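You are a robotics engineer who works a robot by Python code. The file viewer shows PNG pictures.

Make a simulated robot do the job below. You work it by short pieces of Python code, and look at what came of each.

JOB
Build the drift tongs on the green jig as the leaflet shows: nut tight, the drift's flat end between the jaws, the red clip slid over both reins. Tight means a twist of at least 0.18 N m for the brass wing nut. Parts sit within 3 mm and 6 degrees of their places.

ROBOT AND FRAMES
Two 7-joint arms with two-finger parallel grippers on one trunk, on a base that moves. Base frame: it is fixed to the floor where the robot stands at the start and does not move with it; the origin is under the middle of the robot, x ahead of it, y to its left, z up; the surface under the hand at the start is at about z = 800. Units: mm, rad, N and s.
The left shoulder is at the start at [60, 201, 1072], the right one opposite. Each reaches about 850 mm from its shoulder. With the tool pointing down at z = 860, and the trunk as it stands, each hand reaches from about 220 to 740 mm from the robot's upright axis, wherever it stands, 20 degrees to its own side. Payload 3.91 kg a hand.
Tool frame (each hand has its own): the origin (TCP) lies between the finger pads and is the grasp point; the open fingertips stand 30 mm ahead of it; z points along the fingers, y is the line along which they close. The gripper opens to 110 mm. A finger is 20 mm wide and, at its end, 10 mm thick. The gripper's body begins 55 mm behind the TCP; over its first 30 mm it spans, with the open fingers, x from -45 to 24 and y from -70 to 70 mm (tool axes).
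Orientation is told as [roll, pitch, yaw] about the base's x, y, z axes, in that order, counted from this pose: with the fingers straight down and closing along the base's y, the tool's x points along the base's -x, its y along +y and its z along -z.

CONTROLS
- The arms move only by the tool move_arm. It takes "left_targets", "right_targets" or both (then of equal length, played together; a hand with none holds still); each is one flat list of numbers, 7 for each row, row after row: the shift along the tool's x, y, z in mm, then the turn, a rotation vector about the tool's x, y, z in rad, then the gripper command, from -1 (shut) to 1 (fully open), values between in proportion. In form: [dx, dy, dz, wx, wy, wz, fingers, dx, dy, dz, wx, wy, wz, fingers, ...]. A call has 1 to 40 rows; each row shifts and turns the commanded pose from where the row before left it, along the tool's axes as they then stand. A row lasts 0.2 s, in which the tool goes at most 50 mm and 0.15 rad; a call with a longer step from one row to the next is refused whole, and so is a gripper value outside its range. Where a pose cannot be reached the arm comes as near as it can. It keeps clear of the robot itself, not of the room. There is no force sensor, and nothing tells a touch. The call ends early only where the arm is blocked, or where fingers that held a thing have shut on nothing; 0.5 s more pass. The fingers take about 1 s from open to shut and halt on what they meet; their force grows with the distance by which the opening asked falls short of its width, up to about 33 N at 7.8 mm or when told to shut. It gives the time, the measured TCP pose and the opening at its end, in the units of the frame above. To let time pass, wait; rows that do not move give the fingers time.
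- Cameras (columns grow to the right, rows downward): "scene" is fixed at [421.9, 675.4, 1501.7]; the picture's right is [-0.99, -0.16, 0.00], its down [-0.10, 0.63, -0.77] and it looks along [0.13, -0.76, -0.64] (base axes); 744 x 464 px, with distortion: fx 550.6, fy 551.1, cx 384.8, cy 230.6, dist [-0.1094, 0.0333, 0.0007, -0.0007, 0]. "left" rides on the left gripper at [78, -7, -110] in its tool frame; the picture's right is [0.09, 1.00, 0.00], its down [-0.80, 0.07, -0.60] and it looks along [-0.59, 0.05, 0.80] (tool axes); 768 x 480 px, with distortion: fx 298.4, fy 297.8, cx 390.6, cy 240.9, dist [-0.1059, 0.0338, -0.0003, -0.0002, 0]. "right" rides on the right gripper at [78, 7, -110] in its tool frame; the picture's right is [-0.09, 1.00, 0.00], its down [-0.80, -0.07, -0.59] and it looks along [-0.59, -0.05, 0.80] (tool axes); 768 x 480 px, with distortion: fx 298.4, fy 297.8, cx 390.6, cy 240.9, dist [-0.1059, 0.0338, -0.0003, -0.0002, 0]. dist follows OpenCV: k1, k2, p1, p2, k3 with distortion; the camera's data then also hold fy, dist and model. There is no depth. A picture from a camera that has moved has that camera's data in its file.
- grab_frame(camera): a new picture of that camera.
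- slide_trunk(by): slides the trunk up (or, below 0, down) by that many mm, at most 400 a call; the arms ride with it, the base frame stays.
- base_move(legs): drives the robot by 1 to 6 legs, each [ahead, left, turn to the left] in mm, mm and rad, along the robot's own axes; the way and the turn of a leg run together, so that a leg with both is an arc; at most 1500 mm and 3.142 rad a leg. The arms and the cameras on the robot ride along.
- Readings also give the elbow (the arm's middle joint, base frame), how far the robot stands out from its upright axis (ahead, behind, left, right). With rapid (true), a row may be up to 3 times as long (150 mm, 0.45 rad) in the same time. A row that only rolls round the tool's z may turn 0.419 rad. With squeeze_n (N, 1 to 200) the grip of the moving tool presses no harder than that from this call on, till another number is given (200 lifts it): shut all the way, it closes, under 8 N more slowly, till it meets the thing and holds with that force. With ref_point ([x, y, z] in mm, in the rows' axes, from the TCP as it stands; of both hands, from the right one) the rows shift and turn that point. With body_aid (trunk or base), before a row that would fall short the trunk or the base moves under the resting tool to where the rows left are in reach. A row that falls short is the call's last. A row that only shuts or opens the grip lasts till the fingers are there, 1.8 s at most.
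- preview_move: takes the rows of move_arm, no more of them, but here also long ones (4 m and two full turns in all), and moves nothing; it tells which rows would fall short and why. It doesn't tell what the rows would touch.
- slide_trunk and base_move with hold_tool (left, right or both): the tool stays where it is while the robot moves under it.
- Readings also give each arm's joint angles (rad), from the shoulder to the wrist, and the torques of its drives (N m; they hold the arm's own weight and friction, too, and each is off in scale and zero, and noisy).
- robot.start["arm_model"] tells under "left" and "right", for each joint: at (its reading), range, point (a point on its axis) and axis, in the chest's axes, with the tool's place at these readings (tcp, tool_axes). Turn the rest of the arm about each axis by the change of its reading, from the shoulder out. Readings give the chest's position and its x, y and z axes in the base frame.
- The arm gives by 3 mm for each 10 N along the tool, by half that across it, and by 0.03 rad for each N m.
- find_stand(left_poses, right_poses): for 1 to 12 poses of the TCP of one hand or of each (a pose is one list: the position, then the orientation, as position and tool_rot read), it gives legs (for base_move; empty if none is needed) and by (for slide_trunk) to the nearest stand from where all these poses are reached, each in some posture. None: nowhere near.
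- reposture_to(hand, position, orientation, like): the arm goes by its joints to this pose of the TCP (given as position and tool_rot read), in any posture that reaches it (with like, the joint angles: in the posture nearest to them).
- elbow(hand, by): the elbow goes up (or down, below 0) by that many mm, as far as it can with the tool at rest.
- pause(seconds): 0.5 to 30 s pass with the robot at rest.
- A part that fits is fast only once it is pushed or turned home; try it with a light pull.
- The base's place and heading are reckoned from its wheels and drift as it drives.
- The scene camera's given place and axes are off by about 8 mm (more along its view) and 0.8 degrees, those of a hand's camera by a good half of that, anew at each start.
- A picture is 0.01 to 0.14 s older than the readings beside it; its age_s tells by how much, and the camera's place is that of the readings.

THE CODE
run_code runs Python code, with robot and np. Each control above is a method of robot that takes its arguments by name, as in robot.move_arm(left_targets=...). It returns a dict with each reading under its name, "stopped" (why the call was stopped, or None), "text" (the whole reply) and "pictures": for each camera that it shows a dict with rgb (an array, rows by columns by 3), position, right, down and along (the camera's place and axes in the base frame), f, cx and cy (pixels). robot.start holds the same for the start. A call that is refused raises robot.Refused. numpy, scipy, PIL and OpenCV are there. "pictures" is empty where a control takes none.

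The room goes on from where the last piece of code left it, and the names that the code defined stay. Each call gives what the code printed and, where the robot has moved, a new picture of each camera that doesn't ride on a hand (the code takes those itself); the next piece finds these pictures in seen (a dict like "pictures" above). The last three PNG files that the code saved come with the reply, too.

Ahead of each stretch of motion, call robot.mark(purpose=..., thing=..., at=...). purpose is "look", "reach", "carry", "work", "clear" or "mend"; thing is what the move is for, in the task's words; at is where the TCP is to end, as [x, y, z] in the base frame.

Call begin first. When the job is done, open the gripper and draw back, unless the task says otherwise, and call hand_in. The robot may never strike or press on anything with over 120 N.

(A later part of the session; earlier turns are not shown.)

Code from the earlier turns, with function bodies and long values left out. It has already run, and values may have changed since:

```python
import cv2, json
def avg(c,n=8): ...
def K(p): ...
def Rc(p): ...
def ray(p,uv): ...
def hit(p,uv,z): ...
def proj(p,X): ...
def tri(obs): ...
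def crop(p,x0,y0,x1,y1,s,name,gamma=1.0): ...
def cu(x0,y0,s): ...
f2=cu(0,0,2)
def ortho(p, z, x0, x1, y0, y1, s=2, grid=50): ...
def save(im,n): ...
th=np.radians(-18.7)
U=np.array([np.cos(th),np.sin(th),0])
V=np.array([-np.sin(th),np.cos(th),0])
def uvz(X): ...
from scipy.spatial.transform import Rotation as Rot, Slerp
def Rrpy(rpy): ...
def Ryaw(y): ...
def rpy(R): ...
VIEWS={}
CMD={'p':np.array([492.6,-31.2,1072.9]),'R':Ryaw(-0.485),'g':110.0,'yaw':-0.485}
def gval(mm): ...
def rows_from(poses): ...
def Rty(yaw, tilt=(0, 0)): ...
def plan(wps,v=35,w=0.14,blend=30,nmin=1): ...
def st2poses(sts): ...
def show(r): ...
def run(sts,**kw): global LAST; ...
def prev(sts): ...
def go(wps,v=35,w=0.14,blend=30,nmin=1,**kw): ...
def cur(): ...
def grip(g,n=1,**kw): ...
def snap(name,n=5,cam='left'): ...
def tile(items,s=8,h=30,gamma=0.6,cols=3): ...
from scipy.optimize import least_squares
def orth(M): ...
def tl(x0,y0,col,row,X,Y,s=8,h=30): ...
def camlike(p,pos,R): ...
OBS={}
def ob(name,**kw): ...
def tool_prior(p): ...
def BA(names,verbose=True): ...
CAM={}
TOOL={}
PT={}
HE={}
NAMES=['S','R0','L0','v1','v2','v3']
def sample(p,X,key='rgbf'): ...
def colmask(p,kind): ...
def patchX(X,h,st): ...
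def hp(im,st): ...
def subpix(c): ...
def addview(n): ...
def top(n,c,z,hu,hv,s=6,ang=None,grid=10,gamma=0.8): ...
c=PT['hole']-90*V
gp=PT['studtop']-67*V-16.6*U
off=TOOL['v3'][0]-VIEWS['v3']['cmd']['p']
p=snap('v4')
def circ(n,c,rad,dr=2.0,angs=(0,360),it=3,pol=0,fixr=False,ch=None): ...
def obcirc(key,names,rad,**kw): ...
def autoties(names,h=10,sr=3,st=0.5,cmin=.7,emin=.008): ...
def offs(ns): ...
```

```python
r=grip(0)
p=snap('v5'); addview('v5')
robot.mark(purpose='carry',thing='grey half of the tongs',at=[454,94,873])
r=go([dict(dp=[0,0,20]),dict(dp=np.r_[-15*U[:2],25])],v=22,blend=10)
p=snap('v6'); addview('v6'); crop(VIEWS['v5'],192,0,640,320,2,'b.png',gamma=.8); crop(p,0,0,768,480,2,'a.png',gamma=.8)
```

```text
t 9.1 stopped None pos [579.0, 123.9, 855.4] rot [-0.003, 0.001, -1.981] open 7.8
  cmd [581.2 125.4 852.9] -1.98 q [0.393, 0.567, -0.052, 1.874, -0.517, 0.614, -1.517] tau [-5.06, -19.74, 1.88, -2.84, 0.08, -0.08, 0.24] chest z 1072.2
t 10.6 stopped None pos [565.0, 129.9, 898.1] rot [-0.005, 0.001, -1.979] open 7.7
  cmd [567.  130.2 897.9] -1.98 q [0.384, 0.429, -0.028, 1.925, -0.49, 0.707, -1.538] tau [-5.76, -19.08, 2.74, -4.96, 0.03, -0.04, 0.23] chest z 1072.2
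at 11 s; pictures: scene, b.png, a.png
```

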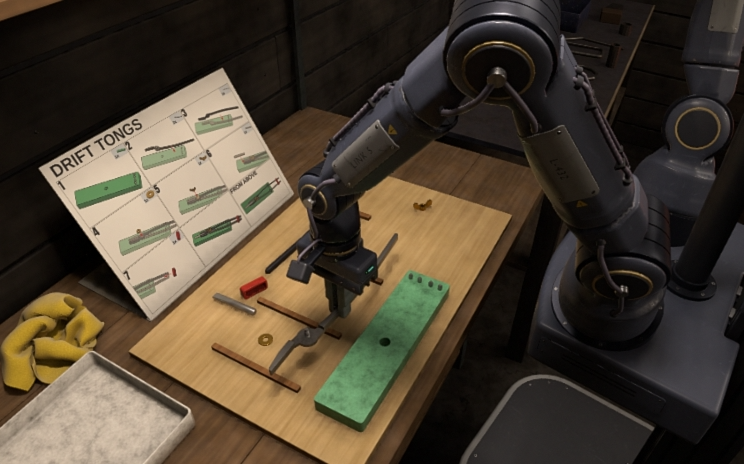

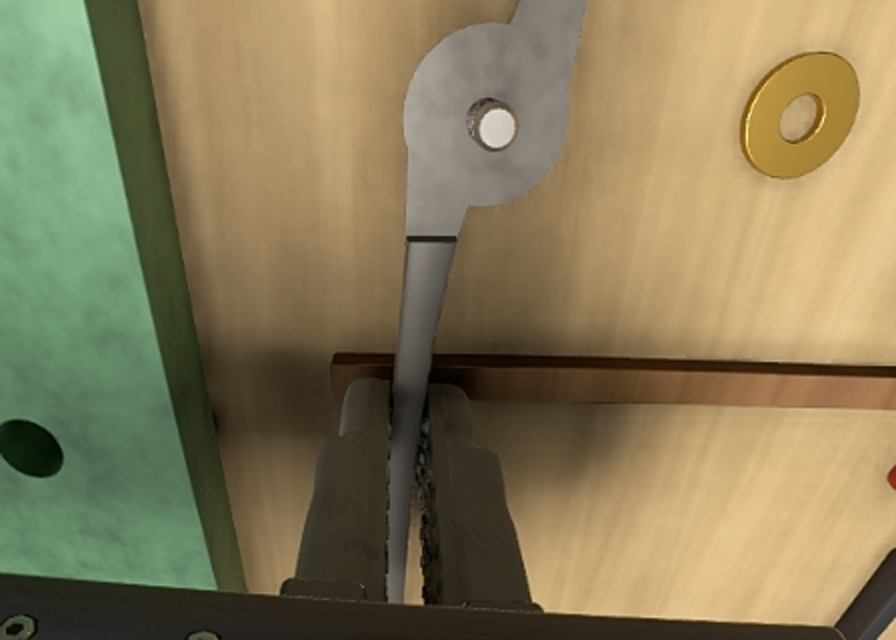

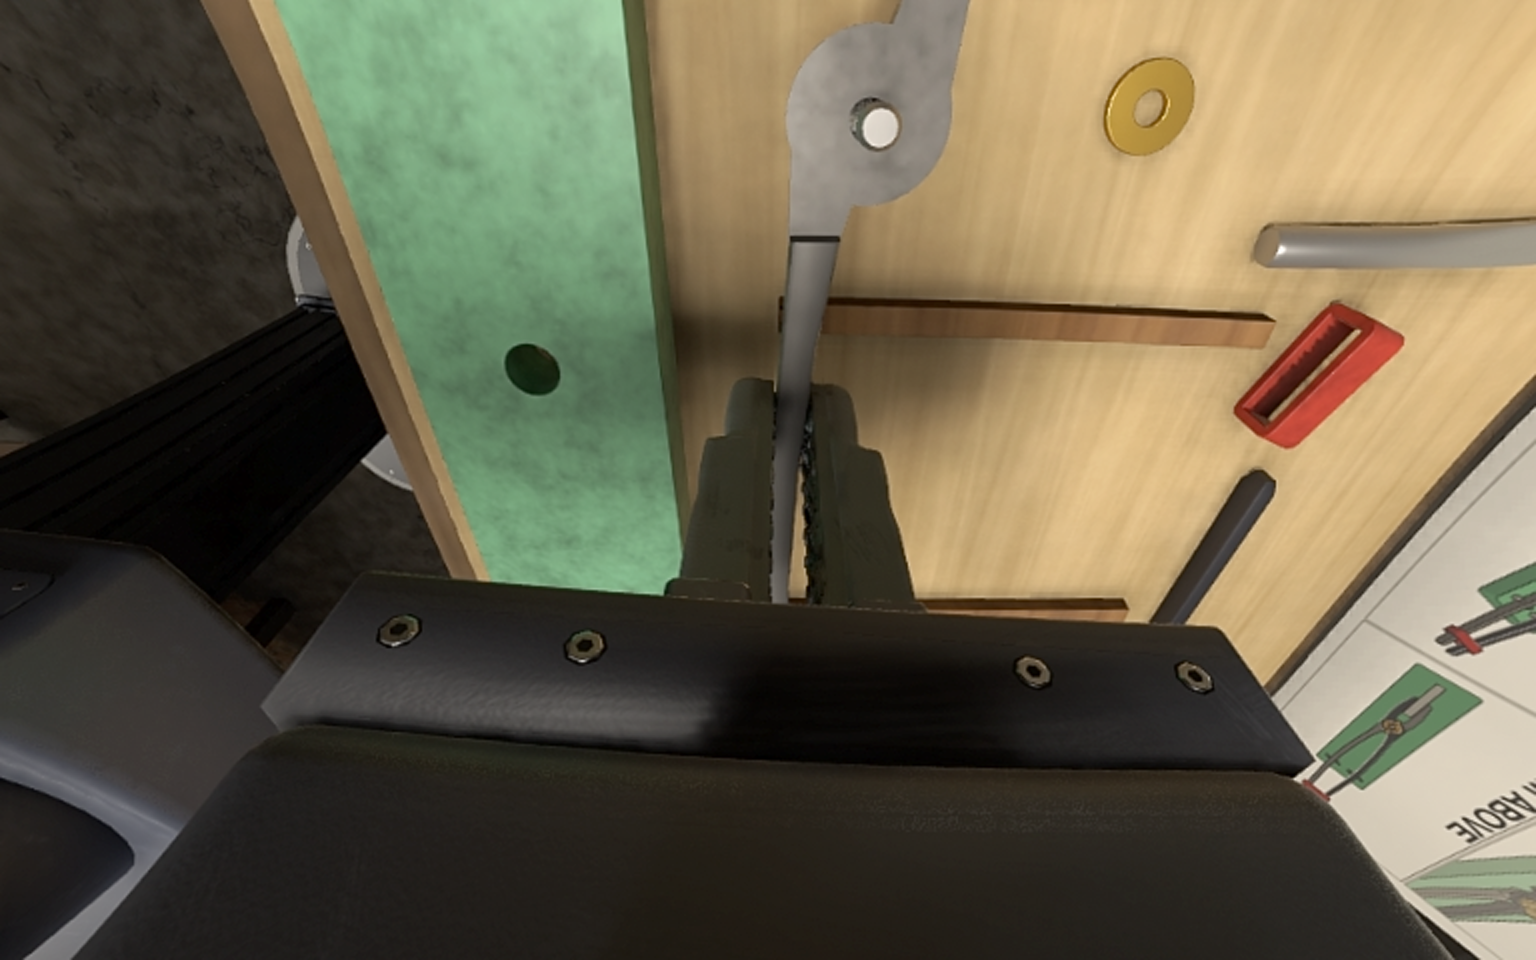

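```python
import time
t0=time.time()
NAMES.append('v6'); obcirc('hole',['v6'],8.6,dr=3); obcirc('washer',['v6'],12.0,dr=3); autoties(NAMES); BA(NAMES,False); offs(['v4','v6']); print(time.time()-t0)
def tcam(n): return camlike(VIEWS[n],HE['T'],HE['C'])
def w2t(n,X): P,R=TOOL[n]; return (np.array(X)-P)@R
def t2w(n,X): P,R=TOOL[n]; return np.array(X)@R.T+P
b4=w2t('v4',PT['boss']); s4=w2t('v4',PT['studtop']); print(b4,s4)
for n in ['v4','v5','v6']:
    print(n,circ(tcam(n),b4,15.9,dr=3,angs=(-90,0,90,170)),circ(tcam(n),hit(tcam(n),f2(*{'v4':(891,131),'v5':(882,129),'v6':(880,127)}[n]),s4[2]),3.05,dr=.8,pol=-1))
def edges(p,c,d,half,sig=0.25,wid=None,nw=1):
    t=np.arange(-half,half,0.05); X=np.array(c,float)+t[:,None]*np.array(d,float)
    X=X[None] if wid is None else X[None]+np.linspace(-1,1,9)[:,None,None]*np.array(wid)
    im=sample(p,X)[0].mean(0)
    from scipy.ndimage import gaussian_filter1d
    from scipy.signal import find_peaks
    g=np.linalg.norm(gaussian_filter1d(im,sig/.05,axis=0,order=1),axis=1)*20
    pk,_=find_peaks(g,height=g.max()*.25); return [(round(t[i],2),int(g[i])) for i in pk]
for x in (40,25,-40,-60,-75):
    print(x,[edges(tcam(n),[x,0,26.5],[0,1,0],9) for n in('v4','v6')])
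S2=avg('scene',8); cS=camlike(S2,CAM['S']['position'],Rc(CAM['S']))
dP=TOOL['v6'][0]-TOOL['v4'][0]; print(dP)
c=PT['studtop']-90*V
save(np.vstack([top('S',c,830,35,190,s=4),top(cS,c+dP,830+dP[2],35,190,s=4)]),'a.png')
```

```text
hole v6 [0.25 0.9 ] 8.61 0.07
washer v6 [0.14 0.65] 12.04 0.07
ties 66 9
v4 [580.  125.1 854. ] off [-1.21 -0.35  1.08] [0.1 2.  1.8]
v6 [565.6 129.5 898.2] off [-1.39 -0.73  0.33] [0.8 3.9 2.1]
0.8207828998565674
[68.70145342 10.86552889 26.41414536] [68.72990819 10.91863191 11.47991215]
v4 (array([68.7210428 , 10.87423574, 26.41414536]), np.float64(16.02), 0.03) (array([68.64185495, 11.00149986, 11.47991215]), np.float64(3.05), 0.0)
v5 (array([69.16606927,  8.9107783 , 26.41414536]), np.float64(15.98), 0.07) (array([69.04696987,  9.01434294, 11.47991215]), np.float64(3.05), 0.01)
v6 (array([69.22518951,  8.78234625, 26.41414536]), np.float64(15.96), 0.03) (array([69.10535946,  8.84703252, 11.47991215]), np.float64(3.04), 0.0)
40 [[(np.float64(-2.5), 67), (np.float64(-1.6), 72), (np.float64(7.15), 35), (np.float64(8.05), 62)], [(np.float64(-4.3), 110), (np.float64(-3.3), 108), (np.float64(5.3), 37), (np.float64(6.15), 59)]]
25 [[(np.float64(-2.35), 39), (np.float64(-1.6), 62), (np.float64(5.8), 37), (np.float64(6.65), 28)], [(np.float64(-4.95), 81), (np.float64(-3.95), 88), (np.float64(4.85), 53)]]
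-40 [[(np.float64(-2.3), 73), (np.float64(5.85), 87)], [(np.float64(-0.85), 90), (np.float64(5.35), 157), (np.float64(8.55), 145)]]
-60 [[(np.float64(-1.8), 140), (np.float64(-0.95), 53), (np.float64(6.45), 126)], [(np.float64(-8.1), 82), (np.float64(-6.8), 82), (np.float64(0.55), 101), (np.float64(5.85), 79)]]
-75 [[(np.float64(-8.6), 1), (np.float64(-7.9), 1), (np.float64(-7.15), 1), (np.float64(-5.25), 1), (np.float64(-3.35), 0), (np.float64(-2.55), 0), (np.float64(-1.4), 1), (np.float64(-0.55), 0), (np.float64(0.35), 1), (np.float64(1.7), 1), (np.float64(2.65), 2), (np.float64(3.5), 2), (np.float64(4.55), 1), (np.float64(6.6), 1), (np.float64(7.35), 0), (np.float64(8.1), 0)], [(np.float64(-8.35), 0), (np.float64(-6.7), 1), (np.float64(-4.95), 1), (np.float64(-3.9), 1), (np.float64(-2.7), 1), (np.float64(-1.9), 1), (np.float64(-0.1), 0), (np.float64(0.75), 0), (np.float64(1.9), 0), (np.float64(2.7), 1), (np.float64(3.85), 1), (np.float64(4.7), 1), (np.float64(5.35), 0), (np.float64(6.5), 0), (np.float64(7.35), 1)]]
[-14.38828572   4.43505457  44.25026531]
at 11 s; pictures: a.png
```

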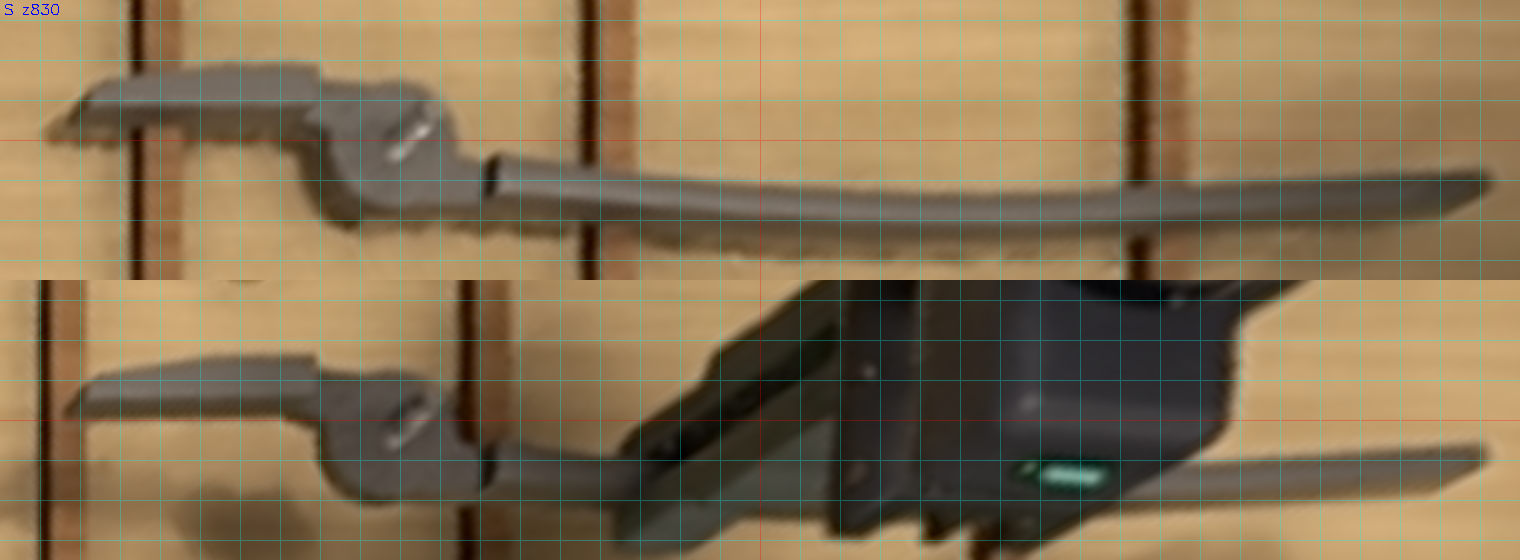

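```python
np.set_printoptions(suppress=True,legacy='1.25')
pv=np.array([69.2,8.8,26.4]); yaw=-1.990
tp=PT['hole']-Ryaw(yaw+0.002)@pv; tp[2]=872.7
off=np.array([-1.0,-0.5,0.3])
robot.mark(purpose='carry',thing='grey half of the tongs',at=tp.tolist())
r=go([dict(p=tp-off+[0,0,26]+12*U,yaw=yaw),dict(p=tp-off+[0,0,13])],v=25,blend=25)
p=snap('v7'); addview('v7'); crop(p,0,0,768,480,2,'a.png',gamma=.8)
NAMES.append('v7'); autoties(NAMES); BA(NAMES,False); offs(['v6','v7'])
b=circ(tcam('v7'),pv,15.9,dr=3,angs=(-90,0,90,170)); print(b,t2w('v7',b[0]),PT['hole'])
def scn(n=8): return camlike(avg('scene',n),CAM['S']['position'],Rc(CAM['S']))
cS=scn(); crop(cS,330,220,490,400,6,'b.png',gamma=.8)
```

```text
t 12.4 stopped None pos [455.6, 92.7, 887.3] rot [-0.005, 0.002, -1.986] open 7.7
  cmd [455.9  93.7 885.4] -1.99 q [0.182, 0.333, -0.091, 2.307, -0.677, 0.51, -1.169] tau [-4.54, -13.24, 1.83, -2.98, 0.09, 0.03, 0.22] chest z 1072.2
ties 68 9
v6 [565.6 129.6 898.3] off [-1.38 -0.62  0.38] [0.8 4.  2.1]
v7 [455.2  92.8 886. ] off [-0.69 -0.92  0.63] [1.7 2.1 1.5]
(array([69.23457897,  8.67599517, 26.4       ]), 15.98, 0.03) [491.17077152 152.61712567 859.65415689] [490.95604975 153.08253416 839.27229969]
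at 12 s; pictures: scene, a.png, b.png
```

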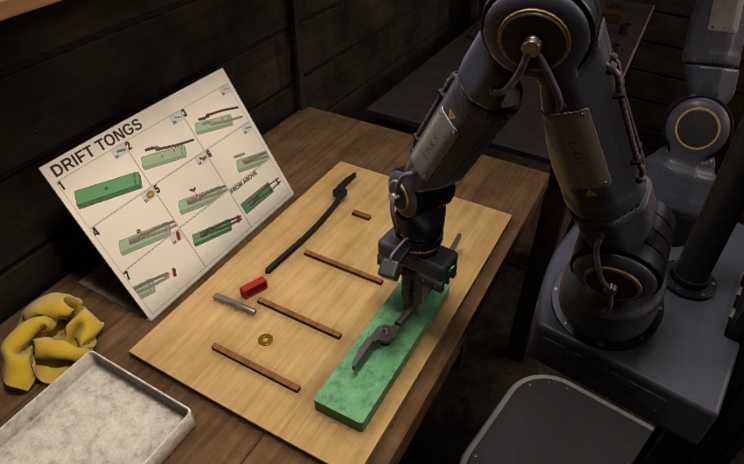

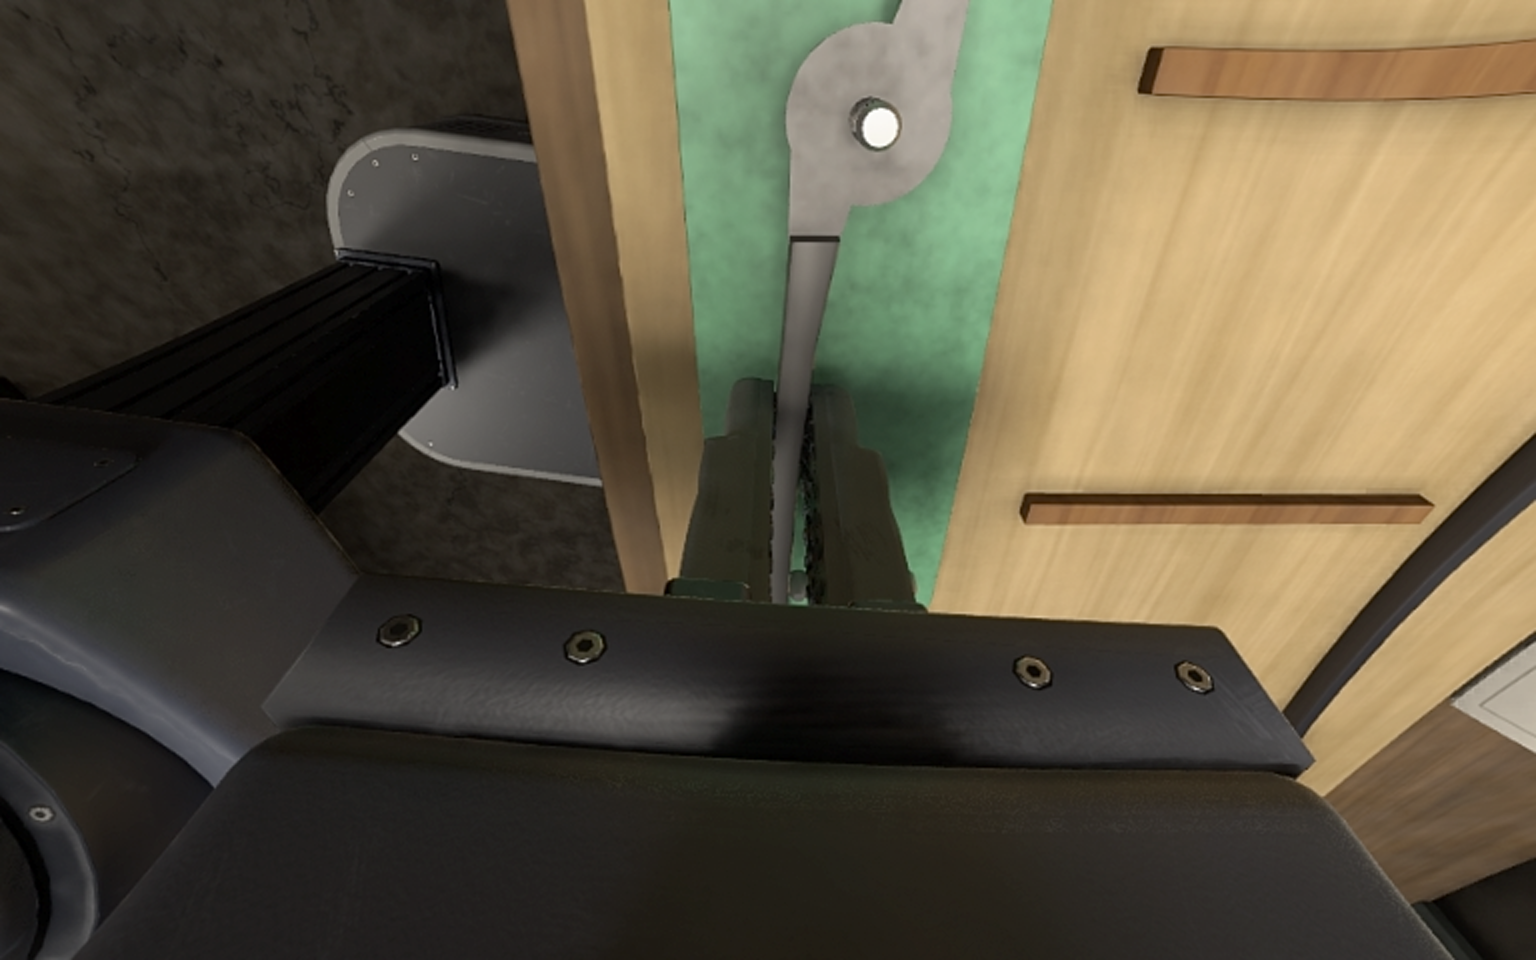

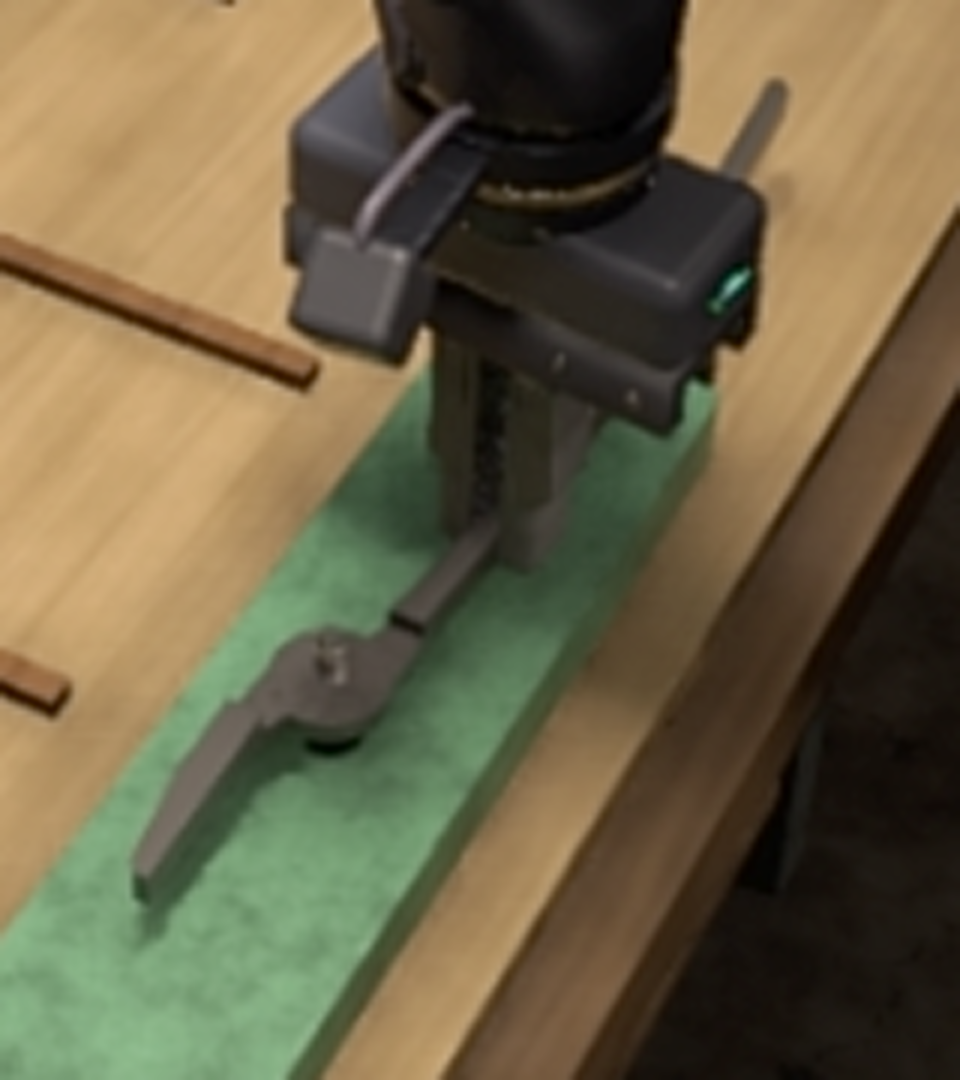

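```python
def ov(p,x0,y0,x1,y1,s,curves=(),gamma=.7):
    im=(255*(np.clip(p['rgbf'][y0:y1,x0:x1],0,255)/255.)**gamma).astype(np.uint8)
    im=np.ascontiguousarray(cv2.resize(im,None,fx=s,fy=s,interpolation=cv2.INTER_CUBIC))
    for i,C in enumerate(curves):
        uv=(proj(p,np.atleast_2d(C))-[x0,y0]+.5)*s-.5
        if len(uv)==1: cv2.drawMarker(im,tuple(int(round(t)) for t in uv[0]),(255,0,255),0,10,1)
        else: cv2.polylines(im,[np.round(uv*16).astype(np.int32)],False,(255,0,255),1,cv2.LINE_AA,4)
    return im
def ring(c,r,z=None):
    a=np.linspace(0,2*np.pi,40); c=np.array(c,float).copy()
    if z is not None: c[2]=z
    return c+r*np.stack([np.cos(a),np.sin(a),0*a],1)
def seg(a,b): return np.linspace(a,b,20)
def jframe():
    pc=np.mean([PT[f'pin{i}top'] for i in (1,2,3,4)],0); d=PT['hole']-pc; d[2]=0; d/=np.linalg.norm(d)
    return np.array([d[1],-d[0],0]),d
UJ,VJ=jframe(); thj=np.arctan2(UJ[1],UJ[0]); print(thj,np.degrees(thj))
def J(u,v,z=0): return PT['hole']+u*UJ+v*VJ+[0,0,z]
def toJ(X): d=np.array(X)-PT['hole']; return np.stack([d@UJ,d@VJ,d[...,2]],-1).round(2)
p=CAM['v7']
cv=[ring(PT[f'pin{i}top'],2.5) for i in (1,2)]+[ring(PT[f'pin{i}top'],4,HE['zj']) for i in (1,2)]
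save(ov(p,370,240,430,310,12,cv),'a.png')
for v in (20,-30,-90,-130):
    print(v,edges(p,J(0,v),UJ,45)[-2:], edges(p,J(0,v),UJ,45)[:2],'|',edges(CAM['v1'],J(0,v),UJ,45)[-2:],edges(CAM['L0'],J(0,v),UJ,42))
for v in (-110,-120,-128): print(v,edges(p,J(-19.35,v,20.3),UJ,8))
print(len([k for k in OBS if 'v7' in OBS[k]]))
save(np.vstack([top('S',PT['studtop']-90*V,830,35,190,s=4),top(cS,J(0,-90),830+32,35,190,s=4)]),'b.png')
```

```text
-0.32575190275040594 -18.664209195954292
20 [(7.85, 190), (39.05, 66)] [(-40.1, 100), (-39.5, 169)] | [(-33.95, 347)] [(-39.9, 121)]
-30 [(-2.45, 67), (38.95, 52)] [(-40.25, 48), (-39.4, 49)] | [(-36.1, 323)] [(-39.95, 109)]
-90 [(-6.45, 29), (39.6, 73)] [(-40.1, 48), (-18.5, 50)] | [(-38.5, 327)] [(-39.9, 132), (34.9, 106)]
-130 [(25.45, 127), (39.65, 34)] [(-19.85, 88), (-12.9, 65)] | [(-40.4, 185), (39.45, 51)] [(-39.9, 104)]
-110 [(-0.1, 81), (5.25, 24), (6.45, 52)]
-120 [(0.1, 82), (4.65, 25), (5.6, 85)]
-128 [(-7.45, 82), (-0.3, 58), (4.1, 20), (4.9, 42), (5.65, 49)]
11
at 12 s; pictures: a.png, b.png
```

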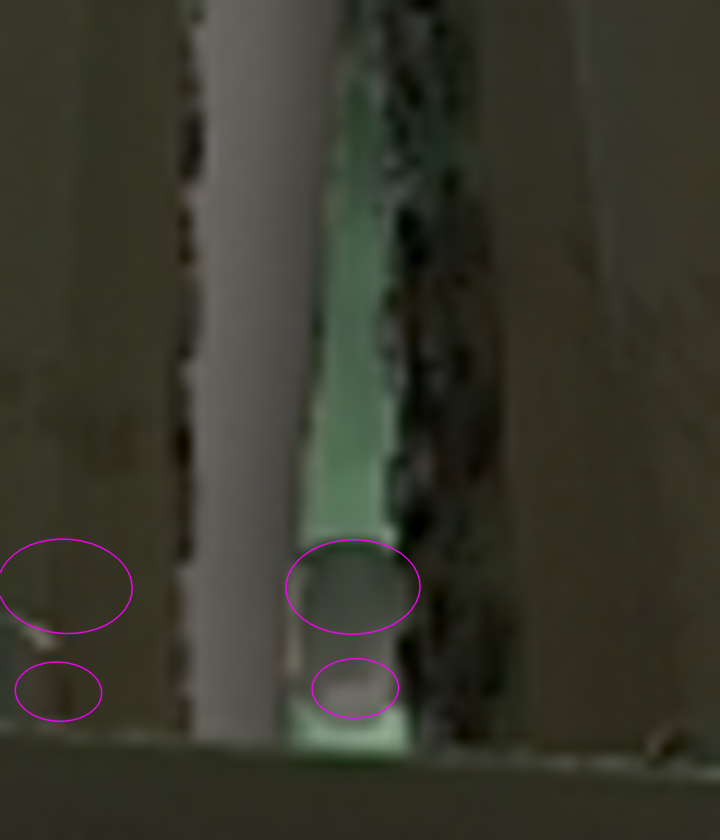

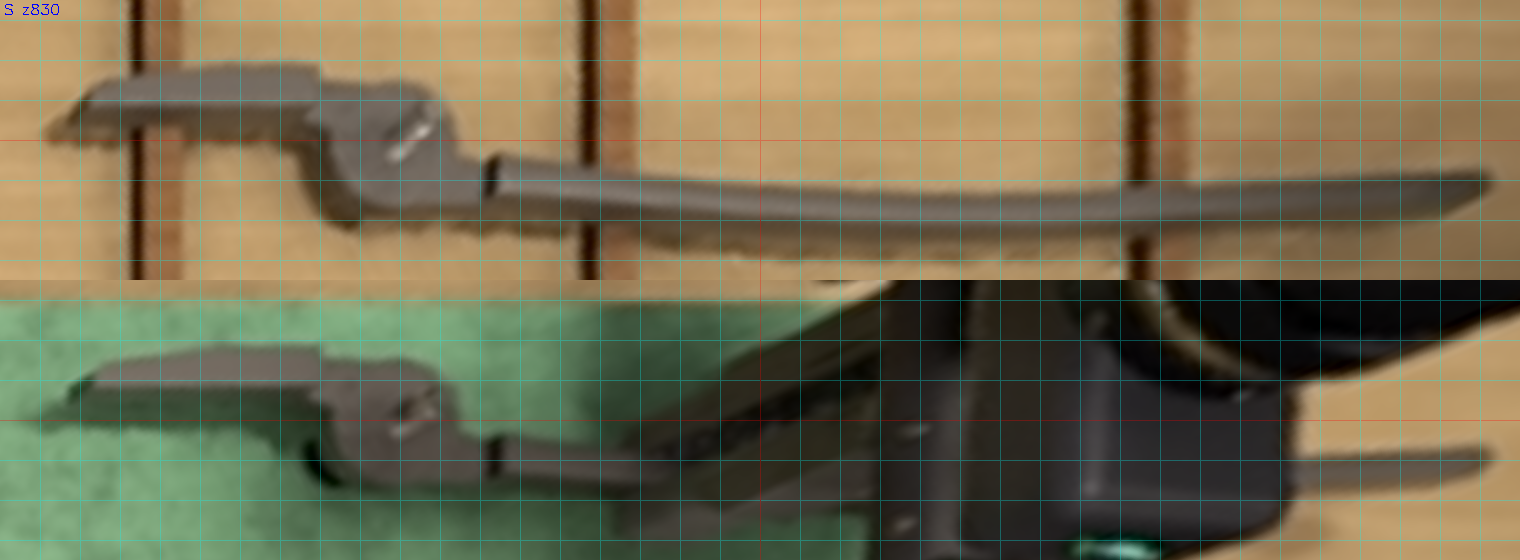

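```python
r=go([dict(dp=[-0.35,0.45,-14.0])],v=5)
p=snap('v8'); p['contact']=True; addview('v8'); crop(p,192,0,640,320,3,'a.png',gamma=.8)
NAMES.append('v8'); autoties(NAMES); BA(NAMES,False); offs(['v7','v8'])
b=circ(tcam('v8'),pv,15.9,dr=3,angs=(-90,0,90,170)); print(b,toJ(t2w('v8',b[0])))
cS=scn(); crop(cS,330,220,490,400,6,'b.png',gamma=.8)
```

```text
t 13.9 stopped None pos [452.9, 93.6, 873.3] rot [0.004, 0.002, -1.993] open 7.8
  cmd [455.6  94.2 871.4] -1.99 q [0.176, 0.375, -0.124, 2.32, -0.731, 0.443, -1.134] tau [-3.55, -13.54, 1.59, -1.46, 0.28, 0.71, 0.27] chest z 1072.2
ties 78 9
v7 [455.1  92.7 886.1] off [-0.81 -1.    0.73] [1.4 1.9 1.8]
v8 [453.9  93.4 872.3] off [-1.68 -0.74  0.9 ] [-0.3 -4.4 -3.4]
(array([69.24516697,  8.74611932, 26.4       ]), 15.97, 0.03) [-0.51 -0.24  6.66]
at 14 s; pictures: scene, a.png, b.png
```

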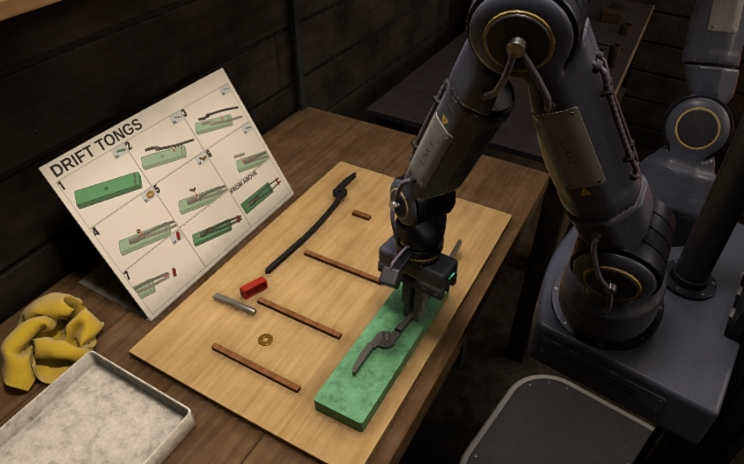

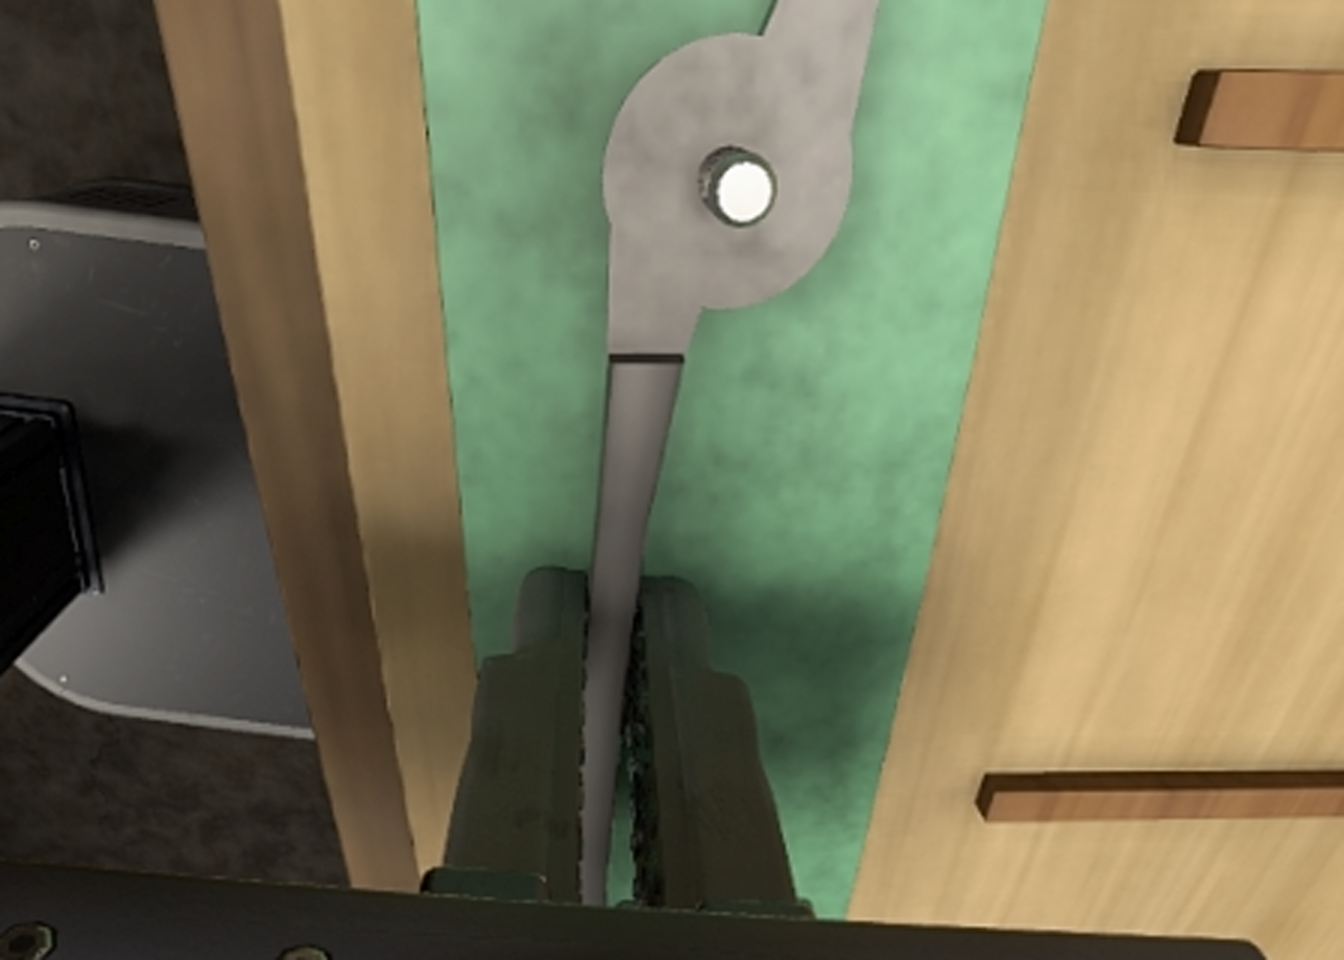

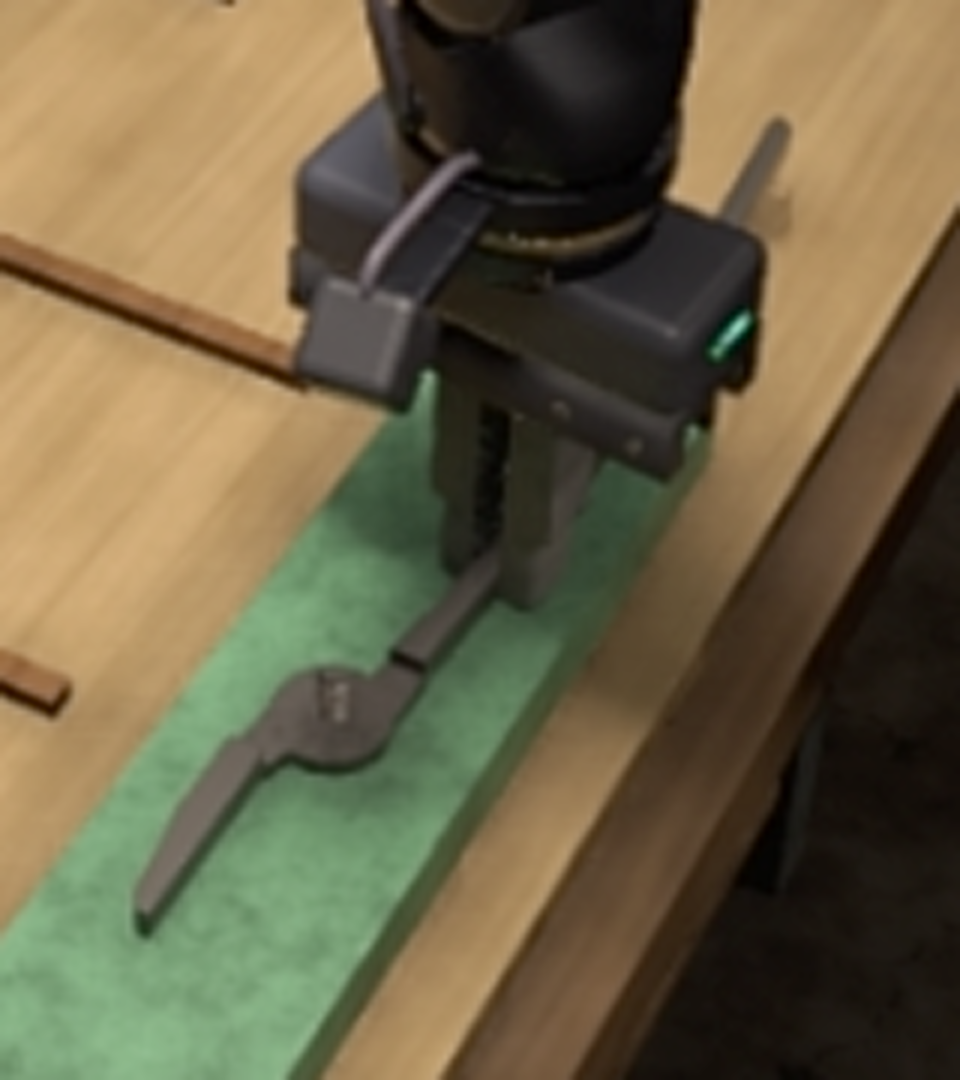

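```python
robot.mark(purpose='clear',thing='grey half of the tongs',at=(CMD['p']+[0,0,40]).tolist())
r=grip(26)
robot.mark(purpose='reach',thing='black half of the tongs',at=[665,-175,847])
r=go([dict(dp=[0,0,35]),dict(p=[490,40,960],yaw=-1.2)],blend=18)
p=snap('v9'); addview('v9'); crop(p,0,0,768,480,2,'a.png',gamma=.8)
NAMES.append('v9'); autoties(NAMES); BA(NAMES,False); offs(['v8','v9'])
save(np.vstack([top(n,PT['bhole']+90*V,824,30,190,s=4,gamma=.6) for n in ['v1','R0','L0','S']]),'b.png')
```

```text
t 14.7 stopped None pos [454.2, 95.2, 870.9] rot [-0.004, -0.006, -1.992] open 25.5
  cmd [455.6  94.2 871.4] -1.99 q [0.194, 0.377, -0.112, 2.314, -0.712, 0.45, -1.157] tau [-3.53, -12.36, 1.94, -2.23, 0.19, 0.03, 0.2] chest z 1072.2
t 16.7 stopped None pos [486.9, 40.9, 960.3] rot [0.001, 0.005, -1.198] open 25.5
  cmd [490.  40. 960.] -1.2 q [-0.033, 0.258, -0.087, 2.103, -0.463, 0.82, -0.438] tau [-4.2, -12.83, 2.25, -5.12, 0.18, 0.07, 0.2] chest z 1072.2
ties 79 9
v8 [454.   93.3 872.2] off [-1.58 -0.91  0.77] [-0.4 -4.3 -3.3]
v9 [488.3  40.6 960.2] off [-1.66  0.6   0.15] [ 2.9 -0.5  1.6]
at 17 s; pictures: scene, a.png, b.png
```

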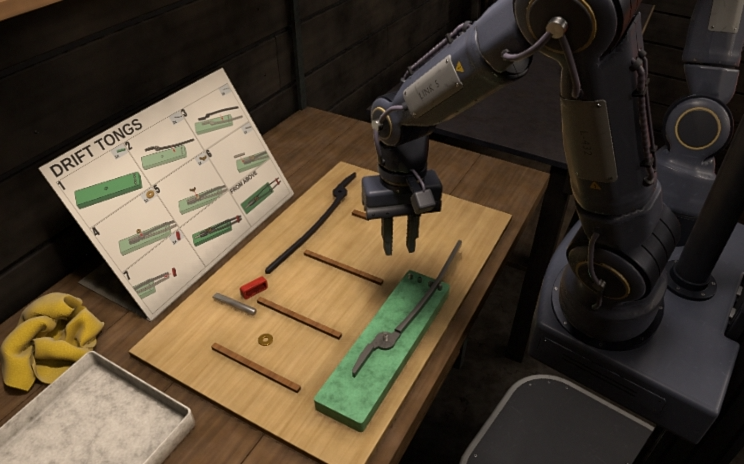

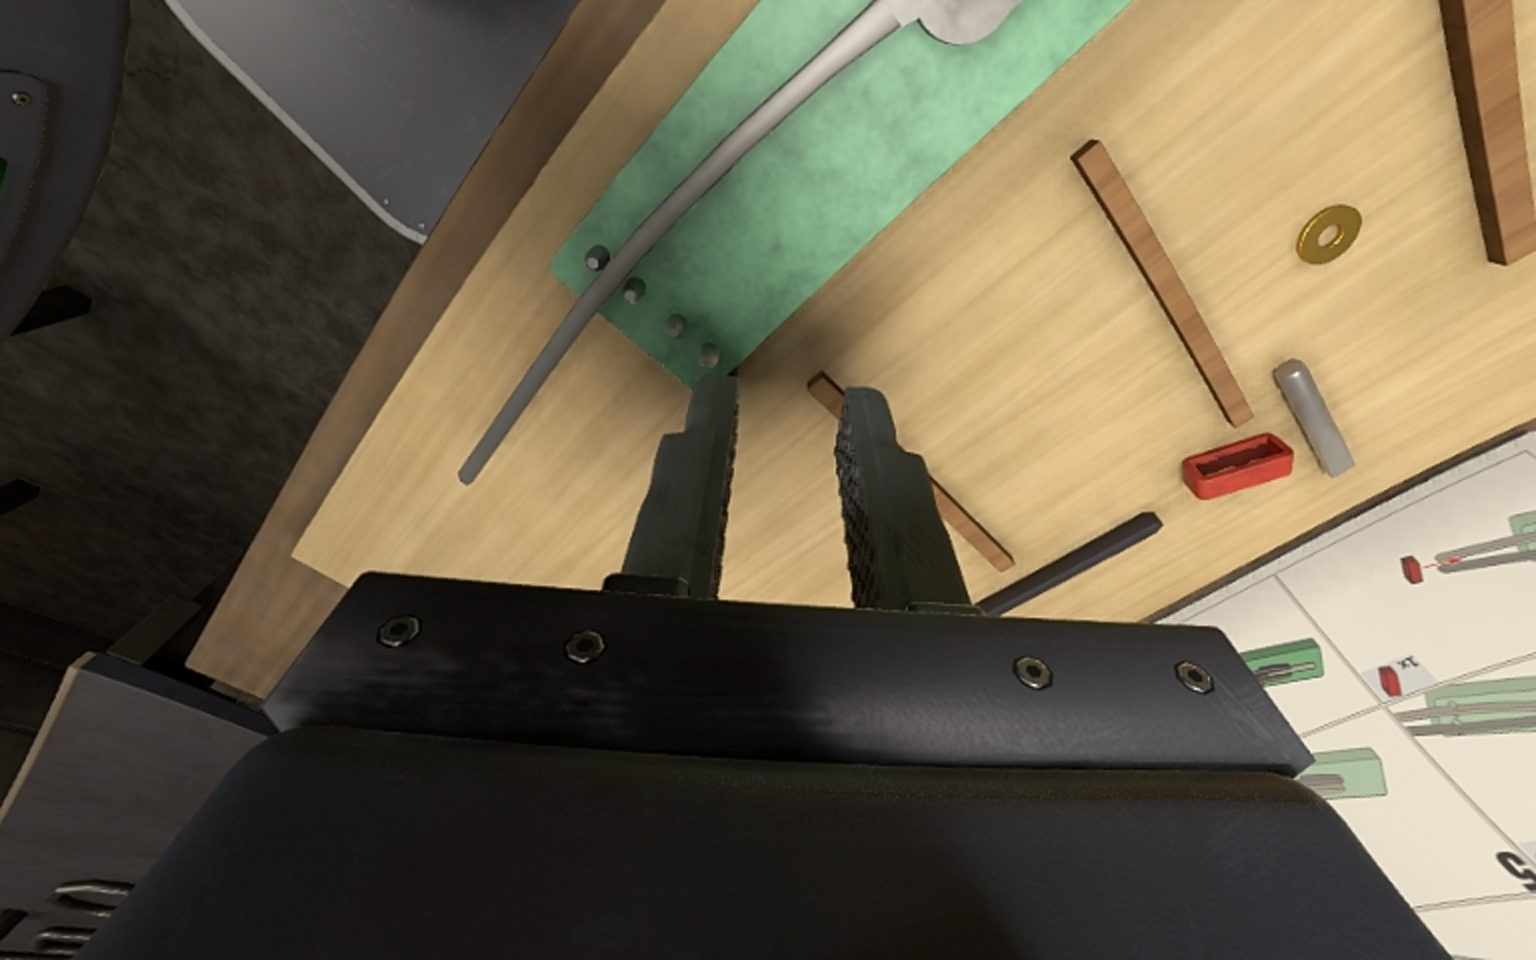

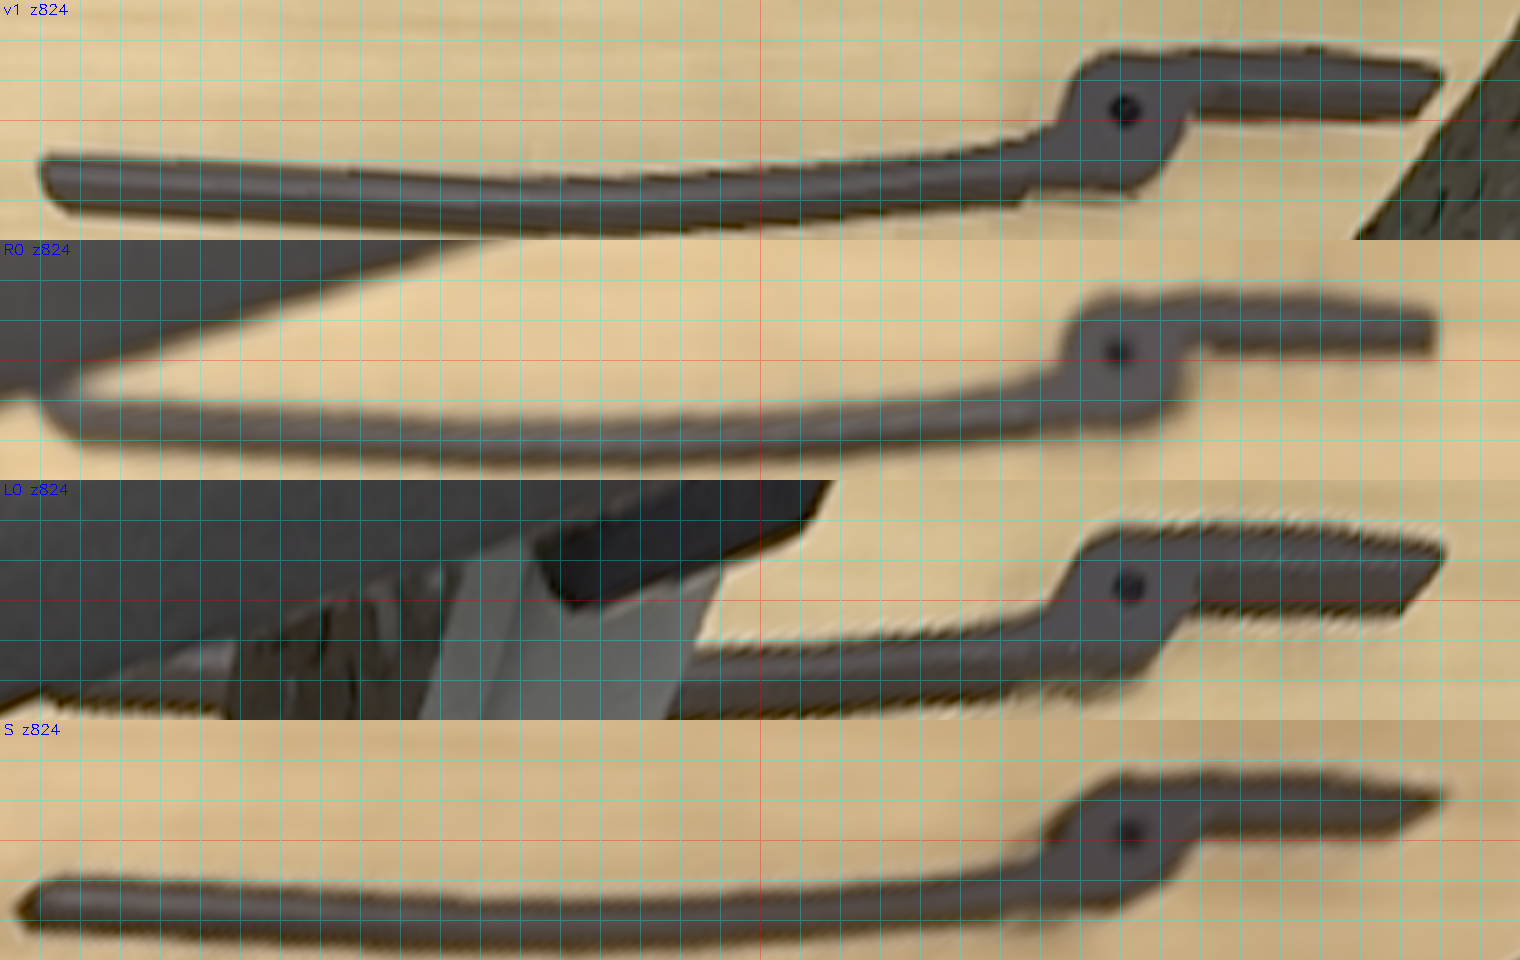

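```python
gp=PT['bhole']+67*V-16.7*U; gp[2]=847.5
sts=plan([dict(p=[gp[0],gp[1],965],yaw=1.336)],w=0.145); print(len(sts)); prev(sts)
r=run(sts)
p=snap('v10',10); addview('v10'); crop(p,0,0,768,480,2,'a.png',gamma=.8)
```

```text
20
every row is in reach
t 21.2 stopped None pos [659.5, -171.3, 966.9] rot [0.004, -0.002, 1.335] open 25.5
  cmd [ 660.5 -171.   965. ] 1.336 q [-0.391, 1.0, -0.506, 1.023, 0.077, 1.222, 1.883] tau [-8.91, -25.5, -0.13, -6.67, 0.0, -0.19, 0.22] chest z 1071.2
at 21 s; pictures: scene, a.png
```

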